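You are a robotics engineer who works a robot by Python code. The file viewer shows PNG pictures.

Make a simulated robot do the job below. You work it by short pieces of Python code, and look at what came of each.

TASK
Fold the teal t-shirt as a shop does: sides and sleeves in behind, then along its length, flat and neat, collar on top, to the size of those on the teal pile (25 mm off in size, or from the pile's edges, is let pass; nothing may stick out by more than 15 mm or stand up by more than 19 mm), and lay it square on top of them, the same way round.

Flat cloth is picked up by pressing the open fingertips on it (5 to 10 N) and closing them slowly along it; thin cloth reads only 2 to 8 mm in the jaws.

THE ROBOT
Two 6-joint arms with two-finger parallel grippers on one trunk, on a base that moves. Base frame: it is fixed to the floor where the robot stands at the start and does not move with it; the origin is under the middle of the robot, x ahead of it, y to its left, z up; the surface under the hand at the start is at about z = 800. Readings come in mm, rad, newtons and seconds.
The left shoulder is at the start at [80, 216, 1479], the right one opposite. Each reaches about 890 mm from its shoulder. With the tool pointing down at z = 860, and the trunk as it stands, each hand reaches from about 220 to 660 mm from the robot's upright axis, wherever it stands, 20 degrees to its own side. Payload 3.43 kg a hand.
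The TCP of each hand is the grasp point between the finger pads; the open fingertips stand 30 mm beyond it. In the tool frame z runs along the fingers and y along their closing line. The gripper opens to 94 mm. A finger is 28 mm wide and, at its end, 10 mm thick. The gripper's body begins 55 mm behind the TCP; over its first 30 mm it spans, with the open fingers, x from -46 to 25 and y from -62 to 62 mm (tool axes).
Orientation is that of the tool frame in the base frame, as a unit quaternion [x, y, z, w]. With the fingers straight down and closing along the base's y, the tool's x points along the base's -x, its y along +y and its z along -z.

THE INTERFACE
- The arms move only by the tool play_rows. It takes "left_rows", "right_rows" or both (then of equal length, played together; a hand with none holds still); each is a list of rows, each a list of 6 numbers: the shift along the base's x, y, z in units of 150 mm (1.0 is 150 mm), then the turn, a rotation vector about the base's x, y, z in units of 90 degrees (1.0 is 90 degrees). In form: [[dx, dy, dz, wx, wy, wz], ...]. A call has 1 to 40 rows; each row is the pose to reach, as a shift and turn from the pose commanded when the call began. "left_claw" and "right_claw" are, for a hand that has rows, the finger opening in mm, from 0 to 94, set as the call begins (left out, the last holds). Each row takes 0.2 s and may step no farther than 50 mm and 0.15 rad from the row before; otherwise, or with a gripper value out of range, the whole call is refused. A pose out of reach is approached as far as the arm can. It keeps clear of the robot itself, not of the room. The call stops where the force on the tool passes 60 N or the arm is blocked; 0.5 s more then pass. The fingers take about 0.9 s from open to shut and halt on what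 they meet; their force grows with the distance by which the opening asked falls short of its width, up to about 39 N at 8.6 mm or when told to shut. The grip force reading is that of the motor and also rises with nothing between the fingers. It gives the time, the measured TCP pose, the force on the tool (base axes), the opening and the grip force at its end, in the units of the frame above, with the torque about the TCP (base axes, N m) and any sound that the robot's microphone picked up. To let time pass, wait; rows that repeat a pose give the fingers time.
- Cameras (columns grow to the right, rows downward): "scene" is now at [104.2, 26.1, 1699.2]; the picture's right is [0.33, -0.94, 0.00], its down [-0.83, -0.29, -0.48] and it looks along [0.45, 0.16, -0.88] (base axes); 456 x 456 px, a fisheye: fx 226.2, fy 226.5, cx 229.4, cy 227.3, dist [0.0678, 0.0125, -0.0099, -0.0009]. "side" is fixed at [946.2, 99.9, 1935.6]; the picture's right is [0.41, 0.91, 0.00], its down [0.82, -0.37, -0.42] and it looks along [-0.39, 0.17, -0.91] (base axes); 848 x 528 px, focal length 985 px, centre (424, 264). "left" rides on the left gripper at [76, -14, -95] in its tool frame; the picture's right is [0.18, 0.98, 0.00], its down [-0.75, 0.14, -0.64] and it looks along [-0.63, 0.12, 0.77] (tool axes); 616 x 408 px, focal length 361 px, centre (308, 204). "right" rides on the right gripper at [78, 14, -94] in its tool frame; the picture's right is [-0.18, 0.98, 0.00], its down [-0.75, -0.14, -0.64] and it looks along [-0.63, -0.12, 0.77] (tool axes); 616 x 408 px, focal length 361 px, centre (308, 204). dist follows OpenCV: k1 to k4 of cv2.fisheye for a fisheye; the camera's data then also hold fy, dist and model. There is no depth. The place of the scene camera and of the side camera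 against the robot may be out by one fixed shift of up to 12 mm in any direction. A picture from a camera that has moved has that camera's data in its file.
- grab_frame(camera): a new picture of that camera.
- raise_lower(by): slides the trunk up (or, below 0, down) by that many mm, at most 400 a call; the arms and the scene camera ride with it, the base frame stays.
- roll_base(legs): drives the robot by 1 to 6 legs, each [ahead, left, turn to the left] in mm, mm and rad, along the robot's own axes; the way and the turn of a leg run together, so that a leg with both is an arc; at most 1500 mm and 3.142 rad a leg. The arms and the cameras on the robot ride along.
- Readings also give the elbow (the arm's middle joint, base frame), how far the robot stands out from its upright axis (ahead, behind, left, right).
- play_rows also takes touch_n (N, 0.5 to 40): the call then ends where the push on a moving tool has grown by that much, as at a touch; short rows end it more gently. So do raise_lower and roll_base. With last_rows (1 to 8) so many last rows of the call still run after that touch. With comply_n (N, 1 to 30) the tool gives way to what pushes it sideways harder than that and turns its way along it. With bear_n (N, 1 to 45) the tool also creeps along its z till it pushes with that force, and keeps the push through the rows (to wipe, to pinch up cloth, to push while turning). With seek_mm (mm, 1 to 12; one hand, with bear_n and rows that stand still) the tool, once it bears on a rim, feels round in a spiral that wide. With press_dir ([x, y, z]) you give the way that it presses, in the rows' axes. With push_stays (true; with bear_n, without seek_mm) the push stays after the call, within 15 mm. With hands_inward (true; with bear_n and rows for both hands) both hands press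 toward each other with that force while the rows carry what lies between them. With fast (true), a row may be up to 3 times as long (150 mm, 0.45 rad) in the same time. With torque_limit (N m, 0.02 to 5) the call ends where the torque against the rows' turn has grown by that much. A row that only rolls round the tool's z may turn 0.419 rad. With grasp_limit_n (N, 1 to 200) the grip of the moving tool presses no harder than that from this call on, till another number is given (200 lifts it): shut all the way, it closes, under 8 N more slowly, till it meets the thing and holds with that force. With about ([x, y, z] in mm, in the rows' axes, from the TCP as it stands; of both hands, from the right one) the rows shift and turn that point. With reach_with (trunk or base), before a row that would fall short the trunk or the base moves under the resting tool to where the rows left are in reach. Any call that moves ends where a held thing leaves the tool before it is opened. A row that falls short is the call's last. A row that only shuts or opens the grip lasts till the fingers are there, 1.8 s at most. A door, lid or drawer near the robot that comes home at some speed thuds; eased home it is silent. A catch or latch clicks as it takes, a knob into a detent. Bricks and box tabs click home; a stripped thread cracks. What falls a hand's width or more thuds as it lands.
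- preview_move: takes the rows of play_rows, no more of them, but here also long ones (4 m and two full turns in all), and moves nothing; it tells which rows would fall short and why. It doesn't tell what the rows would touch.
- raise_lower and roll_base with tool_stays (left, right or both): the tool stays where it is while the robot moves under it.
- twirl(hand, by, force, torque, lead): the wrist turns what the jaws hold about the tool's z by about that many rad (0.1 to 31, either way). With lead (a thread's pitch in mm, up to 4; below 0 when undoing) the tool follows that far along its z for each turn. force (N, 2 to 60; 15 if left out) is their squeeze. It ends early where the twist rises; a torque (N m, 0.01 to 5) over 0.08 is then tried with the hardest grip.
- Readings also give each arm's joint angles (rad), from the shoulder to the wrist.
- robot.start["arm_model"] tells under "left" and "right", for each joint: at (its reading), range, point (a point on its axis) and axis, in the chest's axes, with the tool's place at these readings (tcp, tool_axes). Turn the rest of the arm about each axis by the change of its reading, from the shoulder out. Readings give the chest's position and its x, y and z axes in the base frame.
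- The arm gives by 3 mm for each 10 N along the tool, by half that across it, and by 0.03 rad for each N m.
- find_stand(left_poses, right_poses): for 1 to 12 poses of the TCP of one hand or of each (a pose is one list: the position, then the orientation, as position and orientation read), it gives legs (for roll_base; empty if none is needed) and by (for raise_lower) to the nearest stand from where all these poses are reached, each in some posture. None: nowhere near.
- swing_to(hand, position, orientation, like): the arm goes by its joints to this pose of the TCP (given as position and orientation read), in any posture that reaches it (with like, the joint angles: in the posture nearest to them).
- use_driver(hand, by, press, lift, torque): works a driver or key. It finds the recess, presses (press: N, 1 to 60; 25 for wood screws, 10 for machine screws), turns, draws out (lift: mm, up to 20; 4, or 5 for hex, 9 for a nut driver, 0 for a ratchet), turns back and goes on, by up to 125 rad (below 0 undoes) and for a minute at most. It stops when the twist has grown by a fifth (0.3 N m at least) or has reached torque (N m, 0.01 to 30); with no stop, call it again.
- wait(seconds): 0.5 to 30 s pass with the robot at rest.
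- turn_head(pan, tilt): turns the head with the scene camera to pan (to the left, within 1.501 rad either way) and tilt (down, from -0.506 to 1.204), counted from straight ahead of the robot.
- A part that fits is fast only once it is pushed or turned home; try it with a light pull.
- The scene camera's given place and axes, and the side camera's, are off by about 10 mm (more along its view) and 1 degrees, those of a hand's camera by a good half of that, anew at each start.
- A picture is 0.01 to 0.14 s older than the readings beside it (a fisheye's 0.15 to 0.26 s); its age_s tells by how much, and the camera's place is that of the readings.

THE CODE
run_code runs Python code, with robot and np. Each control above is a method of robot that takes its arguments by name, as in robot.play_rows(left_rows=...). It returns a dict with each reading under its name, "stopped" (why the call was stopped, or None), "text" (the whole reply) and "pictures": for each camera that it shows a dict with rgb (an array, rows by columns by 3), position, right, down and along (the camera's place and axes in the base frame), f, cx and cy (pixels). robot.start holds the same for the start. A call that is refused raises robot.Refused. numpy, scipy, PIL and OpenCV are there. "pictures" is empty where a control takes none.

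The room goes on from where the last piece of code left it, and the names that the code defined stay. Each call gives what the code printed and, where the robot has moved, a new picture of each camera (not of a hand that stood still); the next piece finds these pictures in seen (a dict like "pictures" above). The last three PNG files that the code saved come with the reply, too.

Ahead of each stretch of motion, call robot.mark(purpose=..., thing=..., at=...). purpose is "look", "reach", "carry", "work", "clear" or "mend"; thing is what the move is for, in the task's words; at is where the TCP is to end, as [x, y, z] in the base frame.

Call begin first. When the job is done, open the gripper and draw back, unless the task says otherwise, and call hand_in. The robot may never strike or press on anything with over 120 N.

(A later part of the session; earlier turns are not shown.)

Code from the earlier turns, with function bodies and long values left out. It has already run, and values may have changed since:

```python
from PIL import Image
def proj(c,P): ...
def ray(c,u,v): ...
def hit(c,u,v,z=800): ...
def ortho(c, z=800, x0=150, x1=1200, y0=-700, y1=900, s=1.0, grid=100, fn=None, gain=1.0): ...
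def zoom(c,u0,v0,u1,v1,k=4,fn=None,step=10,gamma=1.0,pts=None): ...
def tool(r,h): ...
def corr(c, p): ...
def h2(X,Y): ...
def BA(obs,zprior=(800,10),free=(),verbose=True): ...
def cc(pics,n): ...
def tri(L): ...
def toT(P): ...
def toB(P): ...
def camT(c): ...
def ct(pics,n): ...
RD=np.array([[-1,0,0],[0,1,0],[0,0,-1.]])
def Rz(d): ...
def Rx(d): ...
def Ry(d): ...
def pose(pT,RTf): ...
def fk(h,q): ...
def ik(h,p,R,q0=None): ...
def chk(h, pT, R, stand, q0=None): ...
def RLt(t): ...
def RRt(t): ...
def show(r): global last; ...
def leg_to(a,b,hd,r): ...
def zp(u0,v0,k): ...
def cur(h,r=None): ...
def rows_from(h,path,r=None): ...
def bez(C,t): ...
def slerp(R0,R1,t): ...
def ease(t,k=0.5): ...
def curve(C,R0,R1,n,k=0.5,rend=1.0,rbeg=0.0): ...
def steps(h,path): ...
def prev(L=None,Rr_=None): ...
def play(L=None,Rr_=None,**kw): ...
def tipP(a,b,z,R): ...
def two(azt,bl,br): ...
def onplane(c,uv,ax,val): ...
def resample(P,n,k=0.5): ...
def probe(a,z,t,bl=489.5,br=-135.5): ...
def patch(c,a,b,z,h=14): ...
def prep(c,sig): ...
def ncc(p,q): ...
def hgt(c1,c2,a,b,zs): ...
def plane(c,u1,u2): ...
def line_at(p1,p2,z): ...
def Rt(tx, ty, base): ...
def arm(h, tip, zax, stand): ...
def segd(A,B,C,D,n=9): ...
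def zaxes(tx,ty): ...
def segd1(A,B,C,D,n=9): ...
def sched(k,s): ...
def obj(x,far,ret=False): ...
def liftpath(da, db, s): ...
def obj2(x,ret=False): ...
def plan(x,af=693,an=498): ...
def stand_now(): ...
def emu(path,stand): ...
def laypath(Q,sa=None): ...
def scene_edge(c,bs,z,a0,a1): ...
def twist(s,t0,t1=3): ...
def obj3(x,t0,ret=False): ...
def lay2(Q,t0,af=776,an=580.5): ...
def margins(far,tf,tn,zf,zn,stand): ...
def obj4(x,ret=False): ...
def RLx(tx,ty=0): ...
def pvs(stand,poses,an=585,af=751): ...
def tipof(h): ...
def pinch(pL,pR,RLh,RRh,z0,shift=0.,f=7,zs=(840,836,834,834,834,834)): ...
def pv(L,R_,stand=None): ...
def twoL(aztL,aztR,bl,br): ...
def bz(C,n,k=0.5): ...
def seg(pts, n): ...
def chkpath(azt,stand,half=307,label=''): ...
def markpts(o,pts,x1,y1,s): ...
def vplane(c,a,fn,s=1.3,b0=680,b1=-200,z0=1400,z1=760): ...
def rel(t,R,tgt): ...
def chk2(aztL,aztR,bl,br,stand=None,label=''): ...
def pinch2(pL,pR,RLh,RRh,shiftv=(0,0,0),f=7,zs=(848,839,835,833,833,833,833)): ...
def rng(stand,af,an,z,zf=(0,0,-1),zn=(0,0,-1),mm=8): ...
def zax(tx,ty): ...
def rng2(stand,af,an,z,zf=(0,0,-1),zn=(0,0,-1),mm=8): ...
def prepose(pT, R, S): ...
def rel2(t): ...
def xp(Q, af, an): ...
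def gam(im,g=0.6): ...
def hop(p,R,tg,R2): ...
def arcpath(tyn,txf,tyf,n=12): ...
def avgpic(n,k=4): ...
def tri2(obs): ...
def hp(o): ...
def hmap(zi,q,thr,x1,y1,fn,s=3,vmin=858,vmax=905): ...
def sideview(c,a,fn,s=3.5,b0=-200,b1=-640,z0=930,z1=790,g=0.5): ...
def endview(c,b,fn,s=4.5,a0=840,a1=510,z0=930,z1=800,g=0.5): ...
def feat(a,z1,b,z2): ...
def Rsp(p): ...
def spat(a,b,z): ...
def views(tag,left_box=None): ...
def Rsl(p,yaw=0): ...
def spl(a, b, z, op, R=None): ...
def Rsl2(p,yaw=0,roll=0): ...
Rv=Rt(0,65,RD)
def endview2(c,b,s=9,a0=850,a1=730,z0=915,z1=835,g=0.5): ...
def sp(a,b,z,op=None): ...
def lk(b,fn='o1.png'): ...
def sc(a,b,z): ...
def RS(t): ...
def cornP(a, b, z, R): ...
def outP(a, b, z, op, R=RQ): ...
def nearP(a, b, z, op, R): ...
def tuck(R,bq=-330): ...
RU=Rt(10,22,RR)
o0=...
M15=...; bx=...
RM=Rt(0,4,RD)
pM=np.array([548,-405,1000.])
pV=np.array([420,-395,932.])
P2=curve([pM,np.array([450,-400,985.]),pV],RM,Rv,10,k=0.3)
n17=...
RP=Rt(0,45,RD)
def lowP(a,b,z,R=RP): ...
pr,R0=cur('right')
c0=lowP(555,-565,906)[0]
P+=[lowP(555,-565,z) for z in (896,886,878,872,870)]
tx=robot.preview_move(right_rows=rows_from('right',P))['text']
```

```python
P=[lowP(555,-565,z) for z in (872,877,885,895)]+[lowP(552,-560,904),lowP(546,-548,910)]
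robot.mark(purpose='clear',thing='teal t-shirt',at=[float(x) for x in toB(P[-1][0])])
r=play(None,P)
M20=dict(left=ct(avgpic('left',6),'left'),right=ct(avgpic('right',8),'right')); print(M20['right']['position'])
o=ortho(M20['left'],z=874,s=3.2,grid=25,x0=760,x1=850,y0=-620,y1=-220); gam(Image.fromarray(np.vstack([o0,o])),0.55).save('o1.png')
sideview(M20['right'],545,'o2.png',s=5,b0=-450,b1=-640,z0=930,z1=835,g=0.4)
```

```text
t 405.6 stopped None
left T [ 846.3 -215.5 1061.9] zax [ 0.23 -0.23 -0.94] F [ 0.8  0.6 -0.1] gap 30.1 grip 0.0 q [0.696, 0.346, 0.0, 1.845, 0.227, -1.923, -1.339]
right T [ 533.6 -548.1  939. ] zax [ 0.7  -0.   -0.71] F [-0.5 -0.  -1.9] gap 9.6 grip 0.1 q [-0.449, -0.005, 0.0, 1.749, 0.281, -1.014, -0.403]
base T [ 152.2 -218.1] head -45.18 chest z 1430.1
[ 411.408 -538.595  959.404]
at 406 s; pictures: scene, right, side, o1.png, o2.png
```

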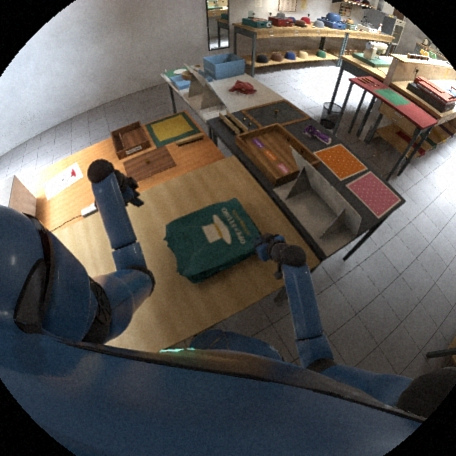

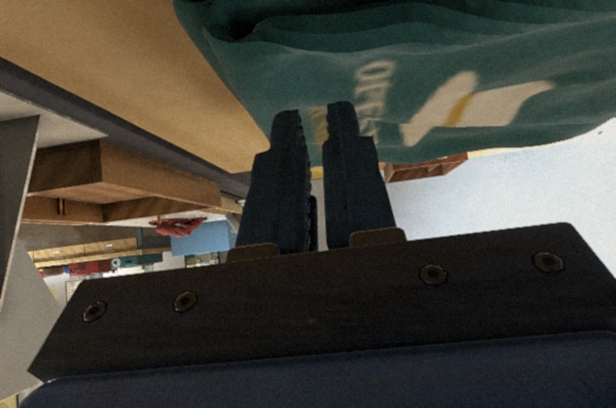

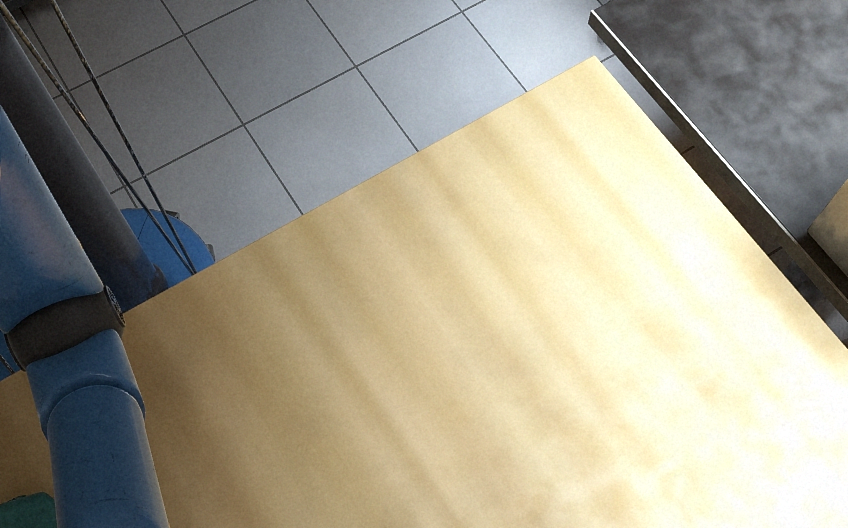

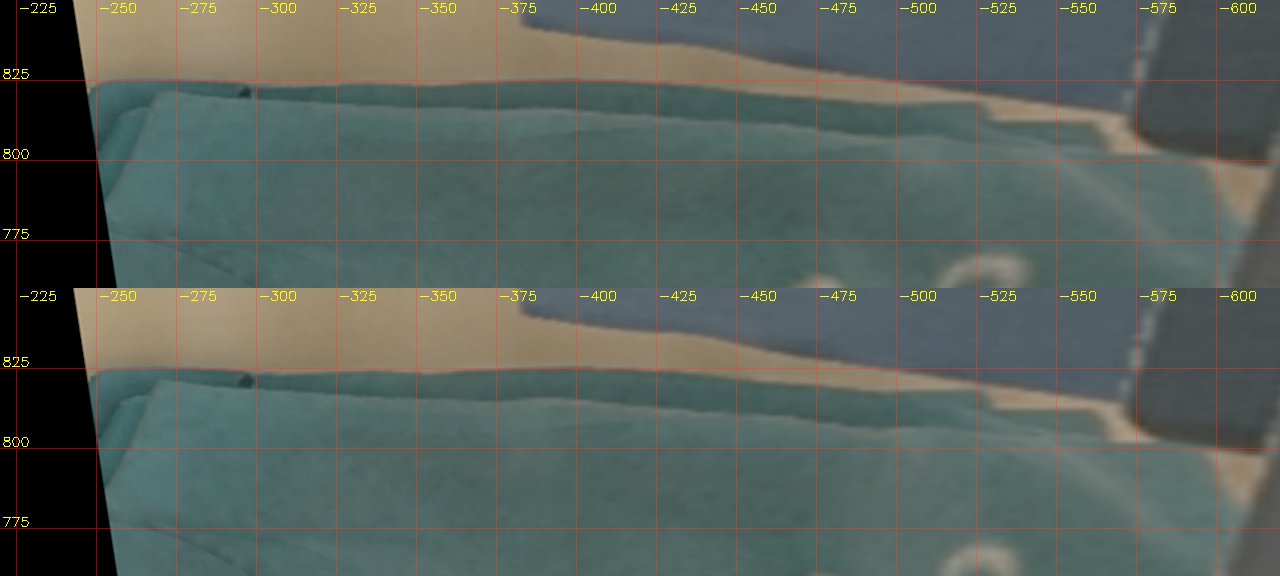

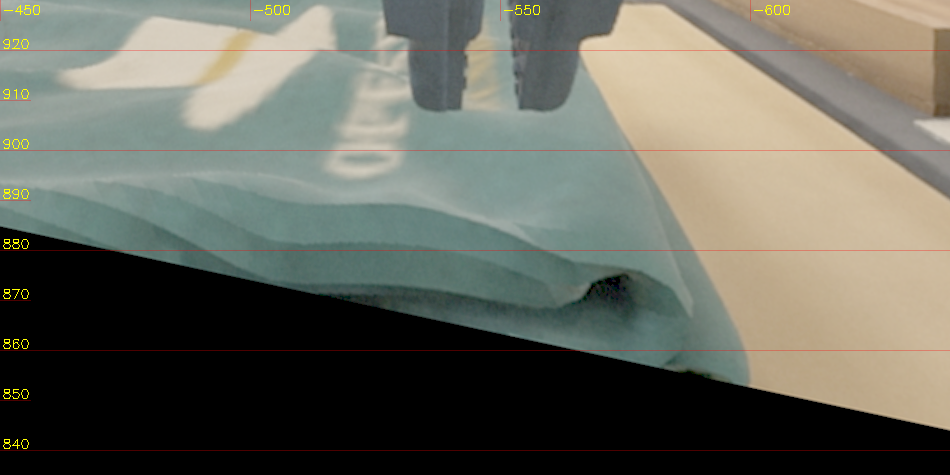

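```python
pr,R0=cur('right'); RP2=Rt(10,45,RD); c0=lowP(564,-312,904,RP2)[0]
P=curve([pr,np.array([535,-430,965.]),c0+np.array([0,0,30]),c0],R0,RP2,9,k=0.3,rend=0.7)
P+=[lowP(564,-312,z,RP2) for z in (895,886,879,874,872)]
tx=robot.preview_move(right_rows=rows_from('right',P))['text']; print(steps('right',P),tx[:400])
print([(p+30*R[:,2]+14*R[:,0]).round(0).tolist() for p,R in P[:9]])
if tx.startswith('every row') and steps('right',P)[0]<50:
    robot.mark(purpose='work',thing="teal t-shirt's near shoulder (pat it flat)",at=[float(x) for x in toB(P[-1][0])])
    r=play(None,P)
    M21=dict(right=ct(avgpic('right',8),'right')); print(M21['right']['position'])
    sideview(M21['right'],550,'o2.png',s=5,b0=-230,b1=-430,z0=930,z1=835,g=0.4)
```

```text
[38.61   0.028] every row is in reach
[[545.0, -516.0, 914.0], [547.0, -479.0, 920.0], [550.0, -440.0, 924.0], [553.0, -402.0, 926.0], [556.0, -368.0, 926.0], [559.0, -342.0, 923.0], [562.0, -324.0, 917.0], [563.0, -314.0, 911.0], [563.0, -312.0, 903.0]]
t 408.6 stopped None
left T [ 846.1 -215.5 1061.9] zax [ 0.23 -0.23 -0.94] F [ 1.1  1.1 -0.9] gap 30.1 grip 0.2 q [0.696, 0.346, 0.0, 1.845, 0.227, -1.923, -1.339]
right T [ 552.4 -317.2  903.2] zax [ 0.71  0.12 -0.69] F [-2.4  0.3  0.4] gap 9.6 grip 0.1 q [-1.035, 0.012, 0.0, 1.602, -0.072, -0.812, 0.347]
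base T [ 152.2 -218.1] head -45.18 chest z 1430.1
[ 430.081 -310.561  923.26 ]
at 409 s; pictures: scene, right, side, o2.png
```

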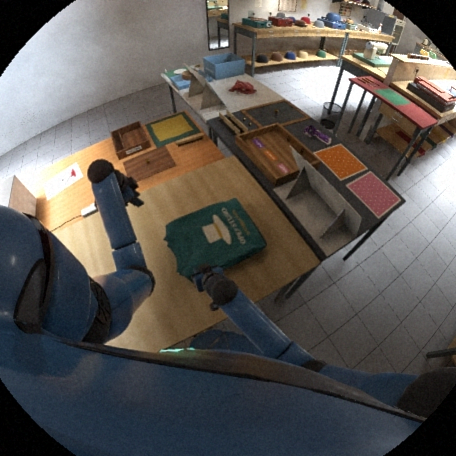

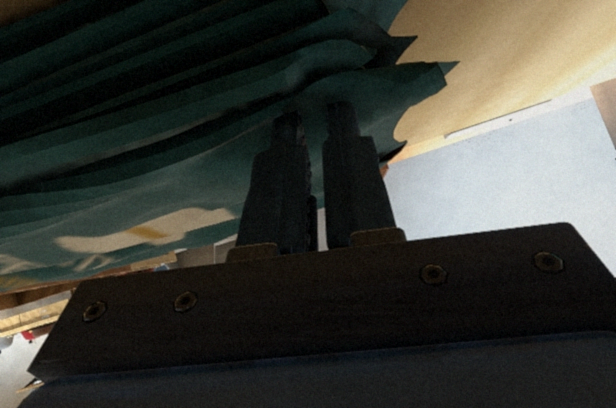

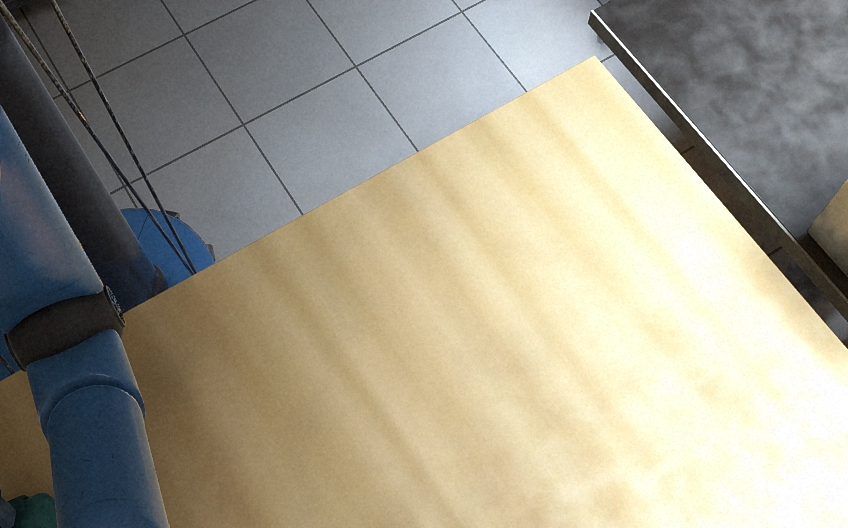

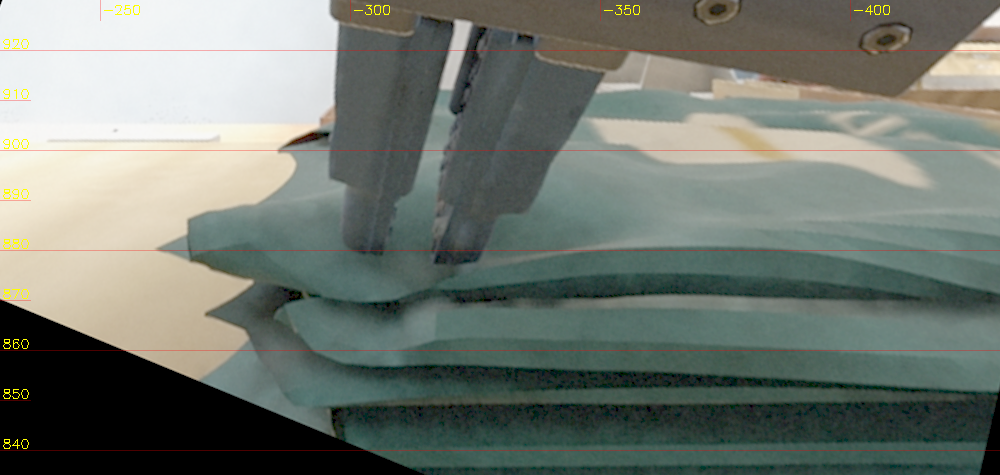

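```python
P=[lowP(564,-312,z,RP2) for z in (870,870.5,876,886,898)]
q=P[-1][0]; RM=Rt(0,4,RD); pM=np.array([536,-385,1000.])
P+=[(bez([q,q+np.array([0,-10,50]),pM],ease(i/8,0.15)),slerp(RP2,RM,i/8)) for i in range(1,9)]
pV=np.array([420,-395,932.])
P2=curve([pM,np.array([450,-390,985.]),pV],RM,Rv,10,k=0.3)
tx=robot.preview_move(right_rows=rows_from('right',P+P2))['text']; print(steps('right',P+P2),tx[:400])
if tx.startswith('every row') and steps('right',P+P2)[1]<0.15:
    robot.mark(purpose='clear',thing='teal t-shirt',at=[float(x) for x in toB(pV)])
    r=play(None,P)
    M22=ct(avgpic('right',8),'right'); print(M22['position'])
    n22=ortho(M22,z=868,s=3.2,grid=25,x0=510,x1=620,y0=-620,y1=-220); gam(Image.fromarray(np.vstack([n17,n22])),0.45).save('o1.png')
```

```text
[16.195  0.106] right hand would fall short: row 6, 7, 8, 9, 10, 11, 12, 13, 14, 15 (row 6: the arm would meet the robot's body; short by 9.0 mm and 0.07 rad; another posture of the arm reaches the last pose; with reach_with the robot looks for a place from which the rows are in reach)
at 409 s; pictures: scene, side
```

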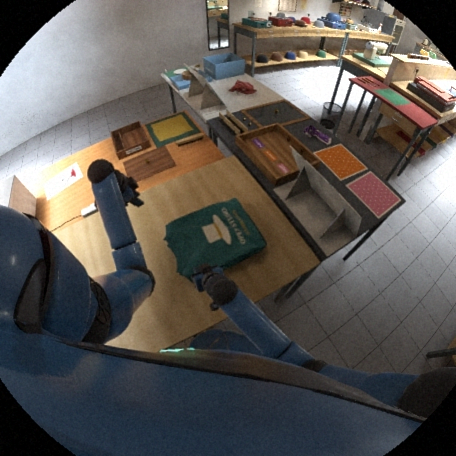

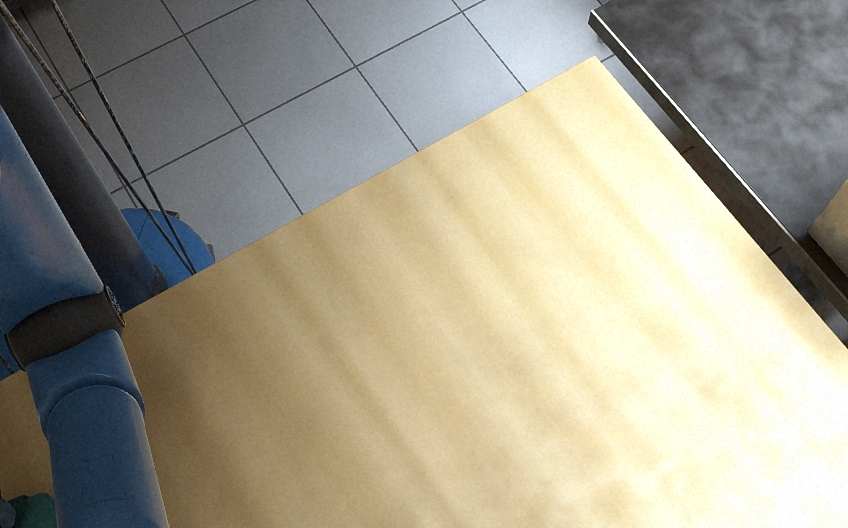

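```python
P=[lowP(564,-312,z,RP2) for z in (870,870.5,876,886)]+[lowP(563,-316,898,RP2)]
q=P[-1][0]; pM=np.array([536,-388,1000.])
P+=[(bez([q,q+np.array([-4,-55,40]),pM+np.array([0,-5,-20]),pM],ease(i/9,0.15)),slerp(RP2,RM,max(0,(i-1.5)/7.5))) for i in range(1,10)]
P2=curve([pM,np.array([450,-400,985.]),pV],RM,Rv,10,k=0.3)
tx=robot.preview_move(right_rows=rows_from('right',P+P2))['text']; print(steps('right',P+P2),tx[:400])
if tx.startswith('every row') and steps('right',P+P2)[1]<0.15:
    robot.mark(purpose='clear',thing='teal t-shirt',at=[float(x) for x in toB(pV)])
    r=play(None,P)
    M22=ct(avgpic('right',8),'right'); print(M22['position'])
    n22=ortho(M22,z=868,s=3.2,grid=25,x0=510,x1=620,y0=-620,y1=-220); gam(Image.fromarray(np.vstack([n17,n22])),0.45).save('o1.png')
```

```text
[18.993  0.106] every row is in reach
t 411.9 stopped None
left T [ 846.9 -215.4 1061.4] zax [ 0.23 -0.23 -0.95] F [ 1.   1.4 -0.6] gap 30.1 grip 0.0 q [0.696, 0.346, 0.0, 1.845, 0.227, -1.923, -1.339]
right T [ 536.5 -388.3  999.2] zax [ 0.06 -0.   -1.  ] F [ 0.1 -0.  -1.8] gap 9.6 grip 0.1 q [-0.88, 0.365, 0.0, 1.639, -0.009, -1.937, 0.077]
base T [ 152.2 -218.1] head -45.18 chest z 1430.1
[ 457.11  -379.031 1094.339]
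at 412 s; pictures: scene, right, side, o1.png
```

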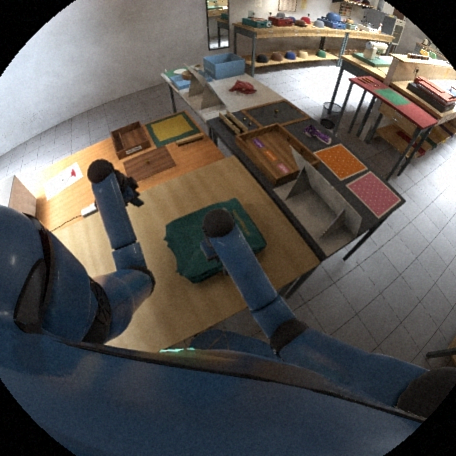

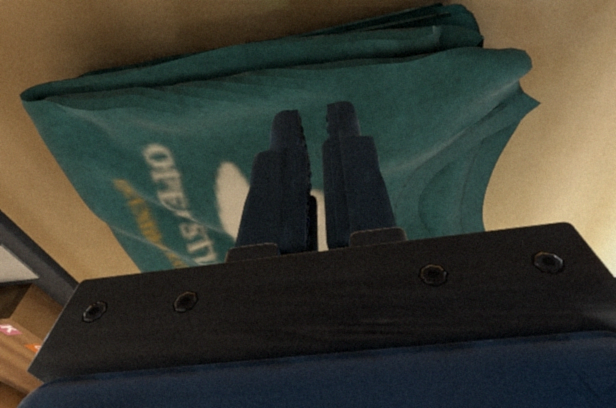

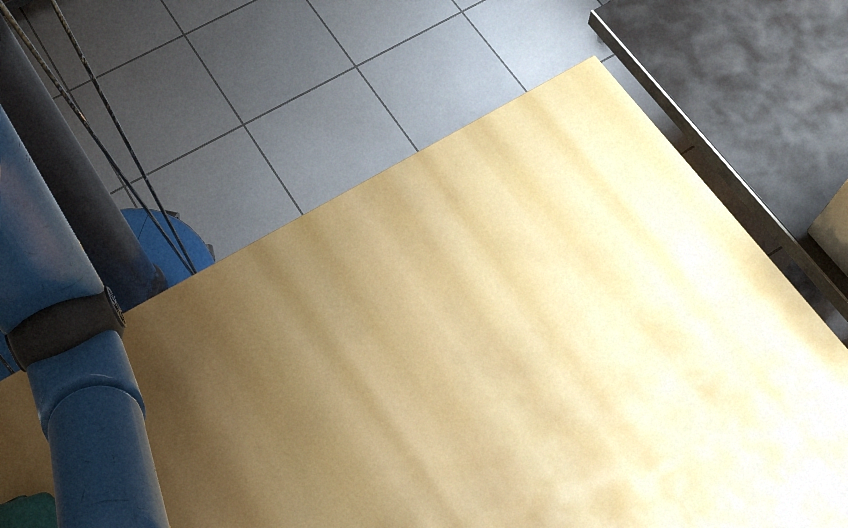

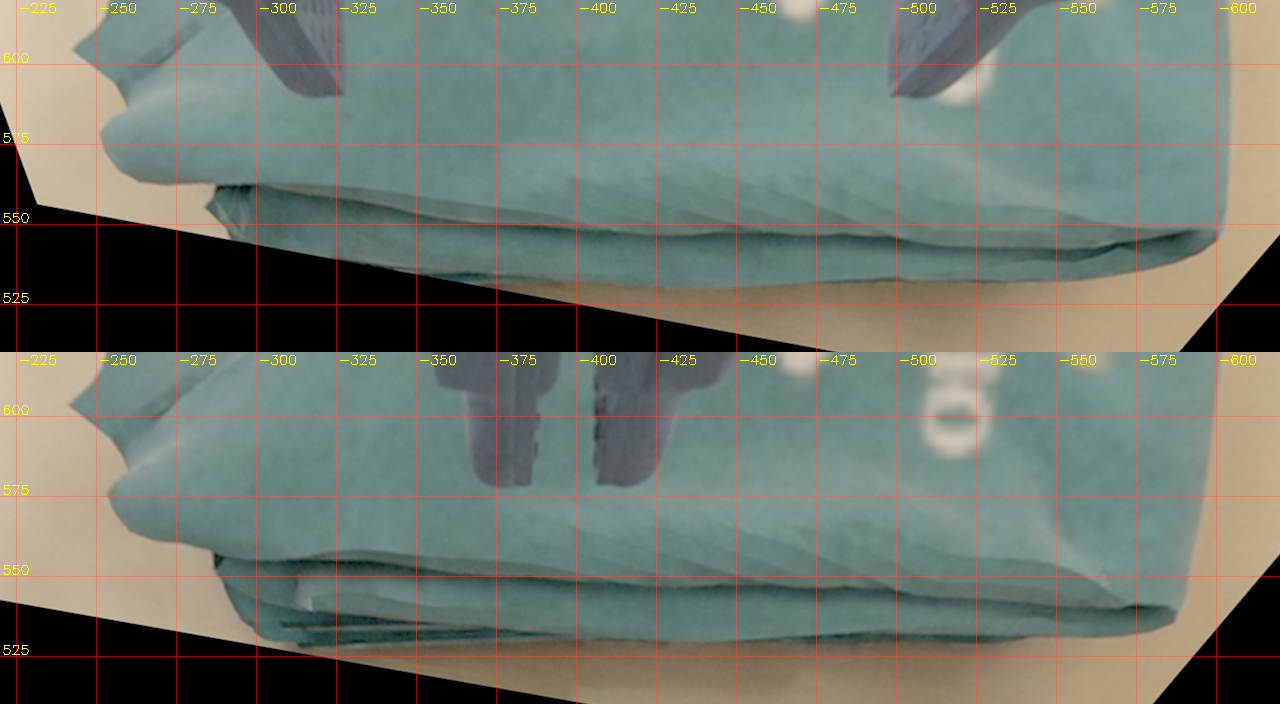

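```python
M23=dict(left=ct(avgpic('left',8),'left'))
robot.mark(purpose='clear',thing='teal t-shirt',at=[float(x) for x in toB(pV)])
pl,Rl=cur('left')
r=play(None,P2,right_claw=94)
M23.update(right=ct(avgpic('right',8),'right'),scene=ct(avgpic('scene',10),'scene')); print(M23['right']['position'])
o=ortho(M23['left'],z=874,s=3.2,grid=25,x0=660,x1=850,y0=-620,y1=-220); gam(Image.fromarray(o),0.55).save('o1.png')
sideview(M23['right'],560,'o2.png',s=3.2,b0=-220,b1=-620,z0=930,z1=820,g=0.4)
B=ortho(M23['scene'],z=876,x0=480,x1=880,y0=-660,y1=-190,s=2,grid=50); gam(Image.fromarray(B),0.55).save('o3.png')
```

```text
t 414.3 stopped None
left T [ 846.1 -215.7 1062. ] zax [ 0.23 -0.23 -0.94] F [ 1.9  1.3 -1.3] gap 30.1 grip 0.1 q [0.696, 0.346, 0.0, 1.845, 0.227, -1.923, -1.339]
right T [ 418.8 -394.2  931.7] zax [ 0.91  0.   -0.42] F [ 0.  -1.1 -1.8] gap 94.0 grip 0.1 q [-0.983, -0.473, 0.0, 1.927, -0.503, -0.361, 0.559]
base T [ 152.2 -218.1] head -45.18 chest z 1430.1
[ 297.382 -384.641  907.191]
at 414 s; pictures: scene, right, side, o1.png, o2.png, o3.png
```

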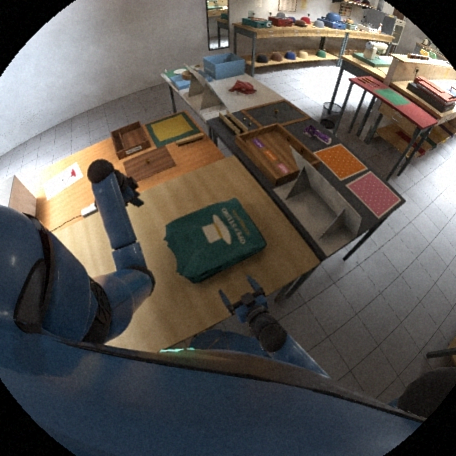

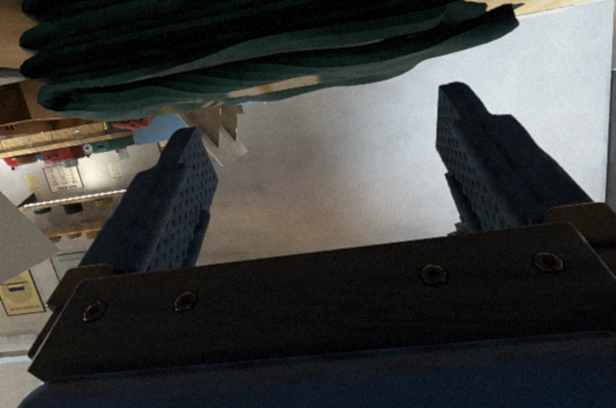

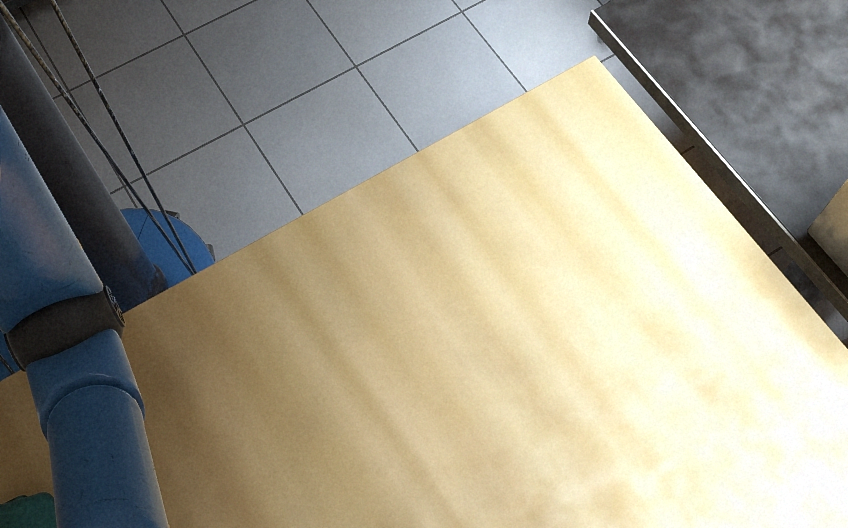

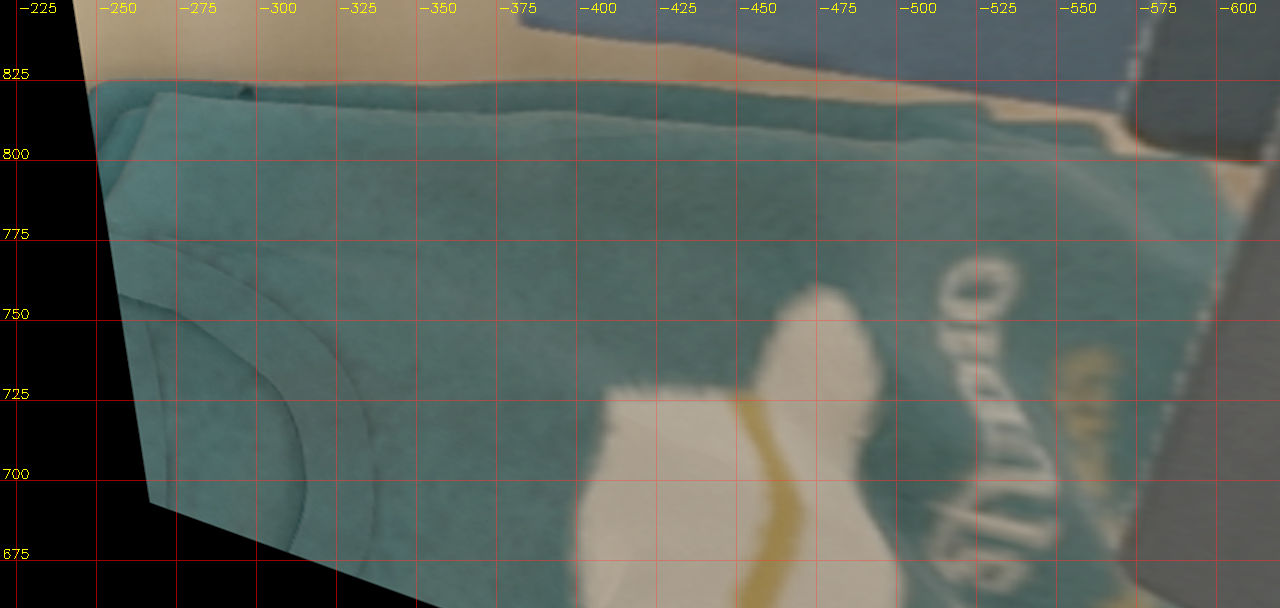

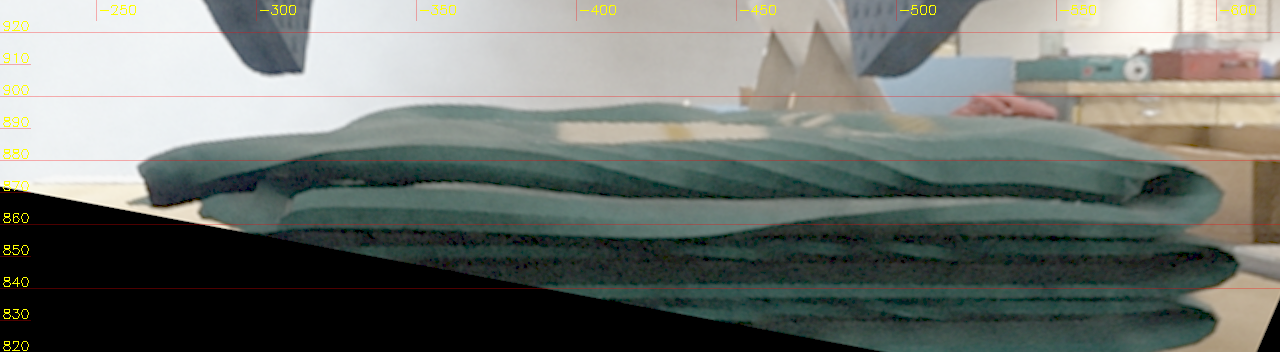

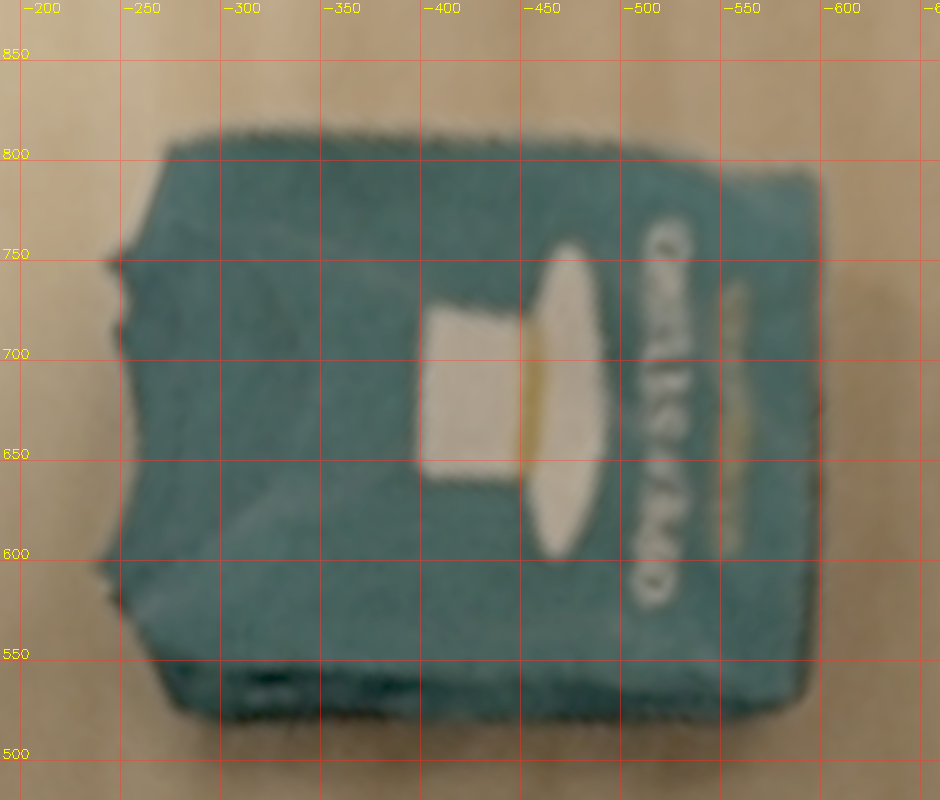

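```python
pl,Rl=cur('left'); pr,Rr0=cur('right')
L=curve([pl,pl+np.array([0,70,10])],Rl,Rl,6,k=0.3); Rr_=curve([pr,pr+np.array([-20,-60,95])],Rr0,Rt(0,55,RD),6,k=0.3)
tx=robot.preview_move(left_rows=rows_from('left',L),right_rows=rows_from('right',Rr_))['text']; print(tx[:400])
if tx.startswith('every row'):
    robot.mark(purpose='clear',thing='teal t-shirt',at=[float(x) for x in toB(Rr_[-1][0])])
    r=play(L,Rr_,left_claw=94,right_claw=94)
    Ps=avgpic('scene',10); cS=ct(Ps,'scene')
    B=ortho(cS,z=876,x0=480,x1=880,y0=-660,y1=-190,s=2,grid=50); gam(Image.fromarray(B),0.55).save('o3.png')
    a0=Image.fromarray(robot.start['pictures']['scene']['rgb']).resize((684,684),Image.LANCZOS); a1=Image.fromarray(Ps['scene']['rgb']).resize((684,684),Image.LANCZOS)
    W=Image.new('RGB',(1368,684)); W.paste(a0,(0,0)); W.paste(a1,(684,0)); W.save('o1.png')
```

```text
every row is in reach
t 415.9 stopped None
left T [ 846.3 -144.8 1071.4] zax [ 0.23 -0.24 -0.94] F [-0.4 -0.4 -1.2] gap 93.6 grip 0.0 q [0.86, 0.356, 0.0, 1.862, 0.278, -1.984, -1.468]
right T [ 399.3 -454.3 1027. ] zax [ 0.81  0.01 -0.58] F [0.8 0.4 0.2] gap 94.0 grip 0.0 q [-0.639, -0.49, 0.0, 2.342, 0.166, -0.913, -0.195]
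base T [ 152.2 -218.1] head -45.18 chest z 1430.1
at 416 s; pictures: scene, right, left, side, o3.png, o1.png
```

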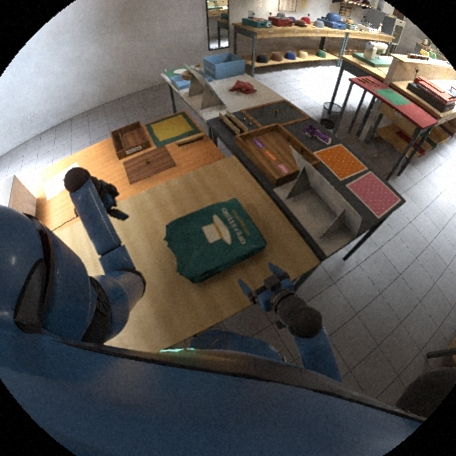

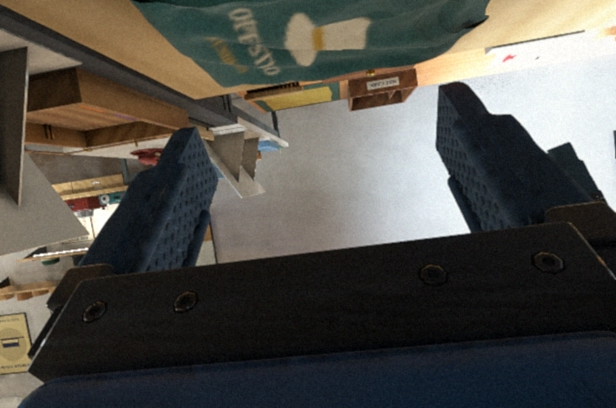

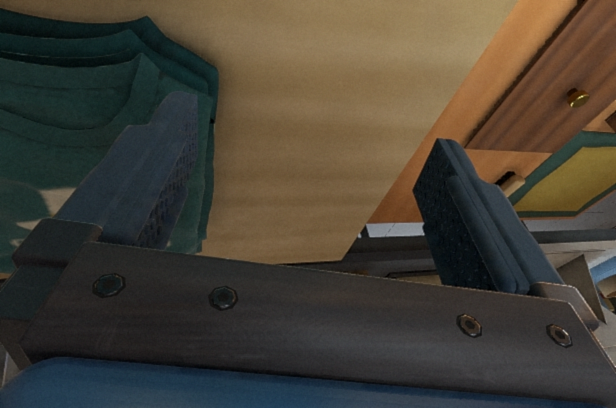

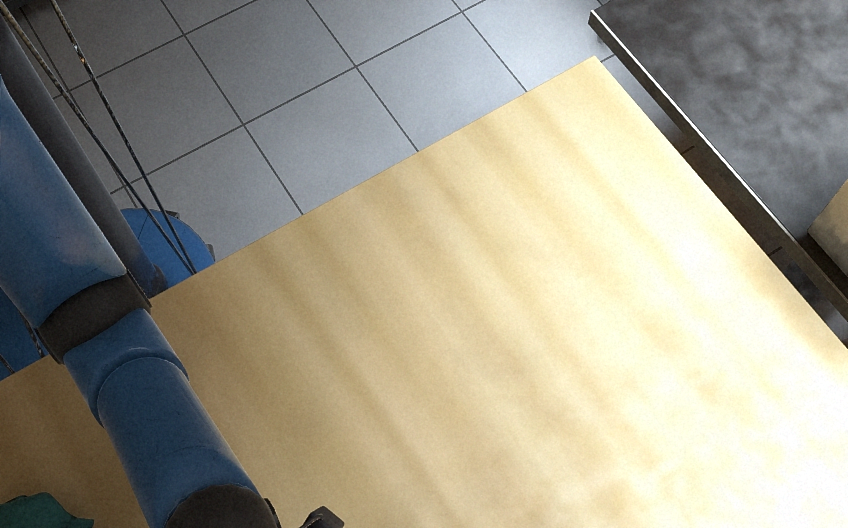

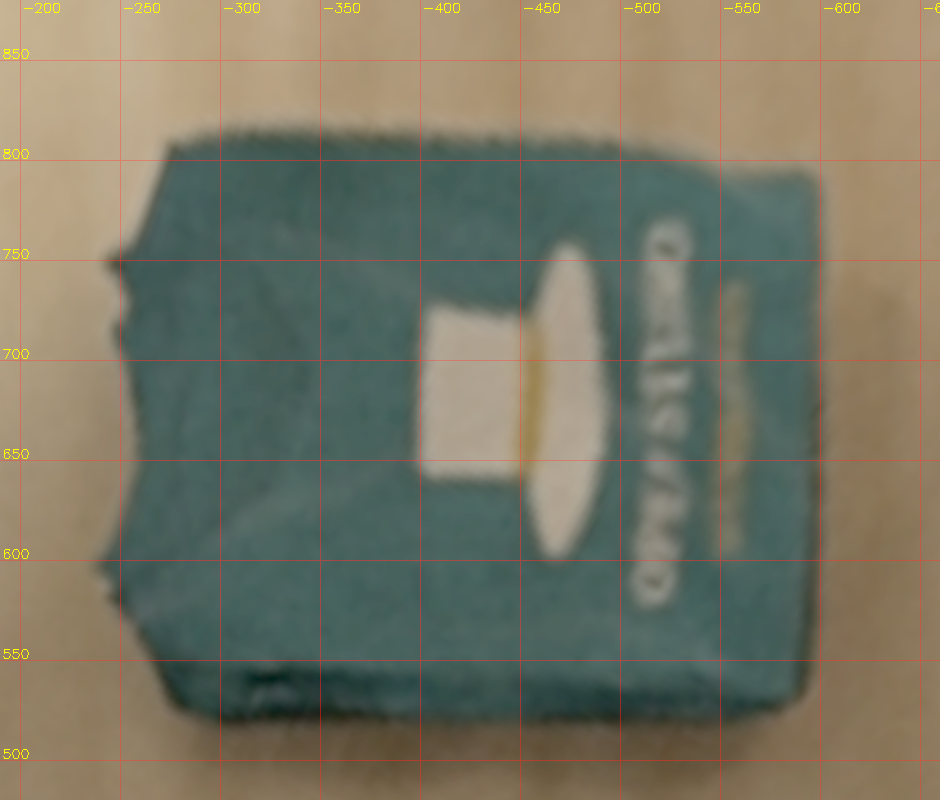

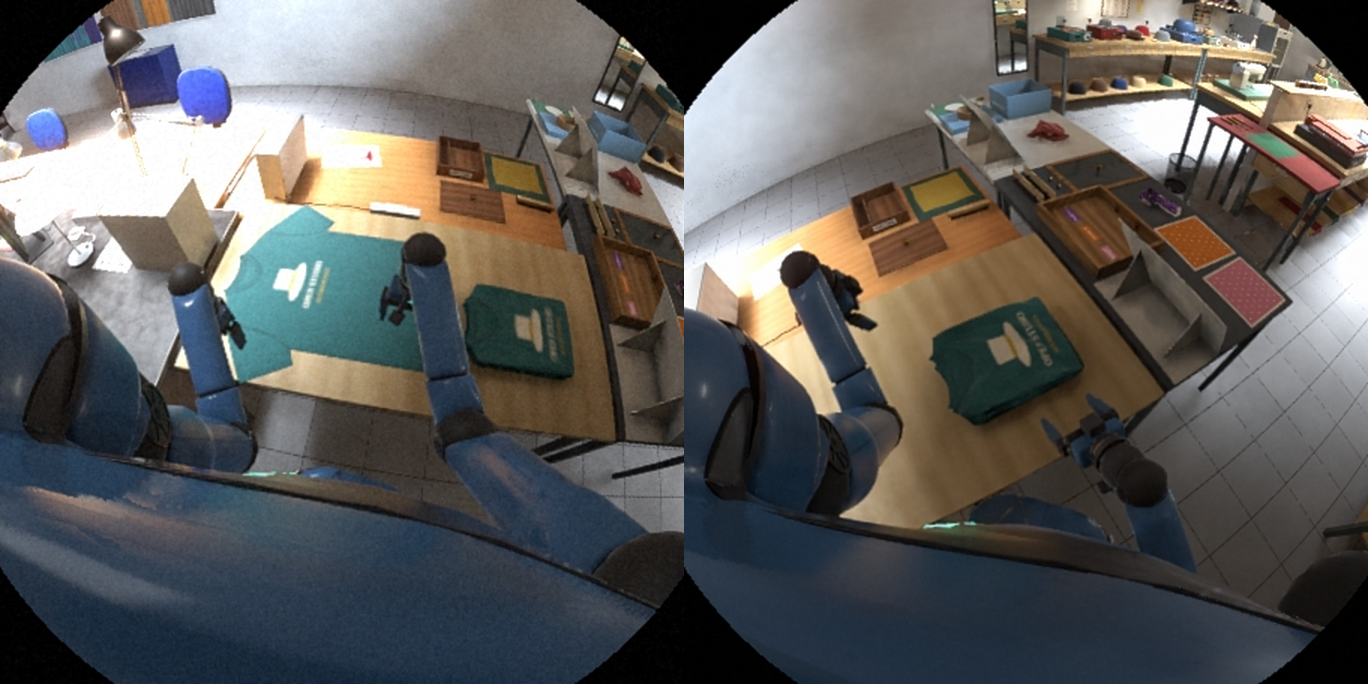

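Request:
hand_in()

```text
Handed in.
```

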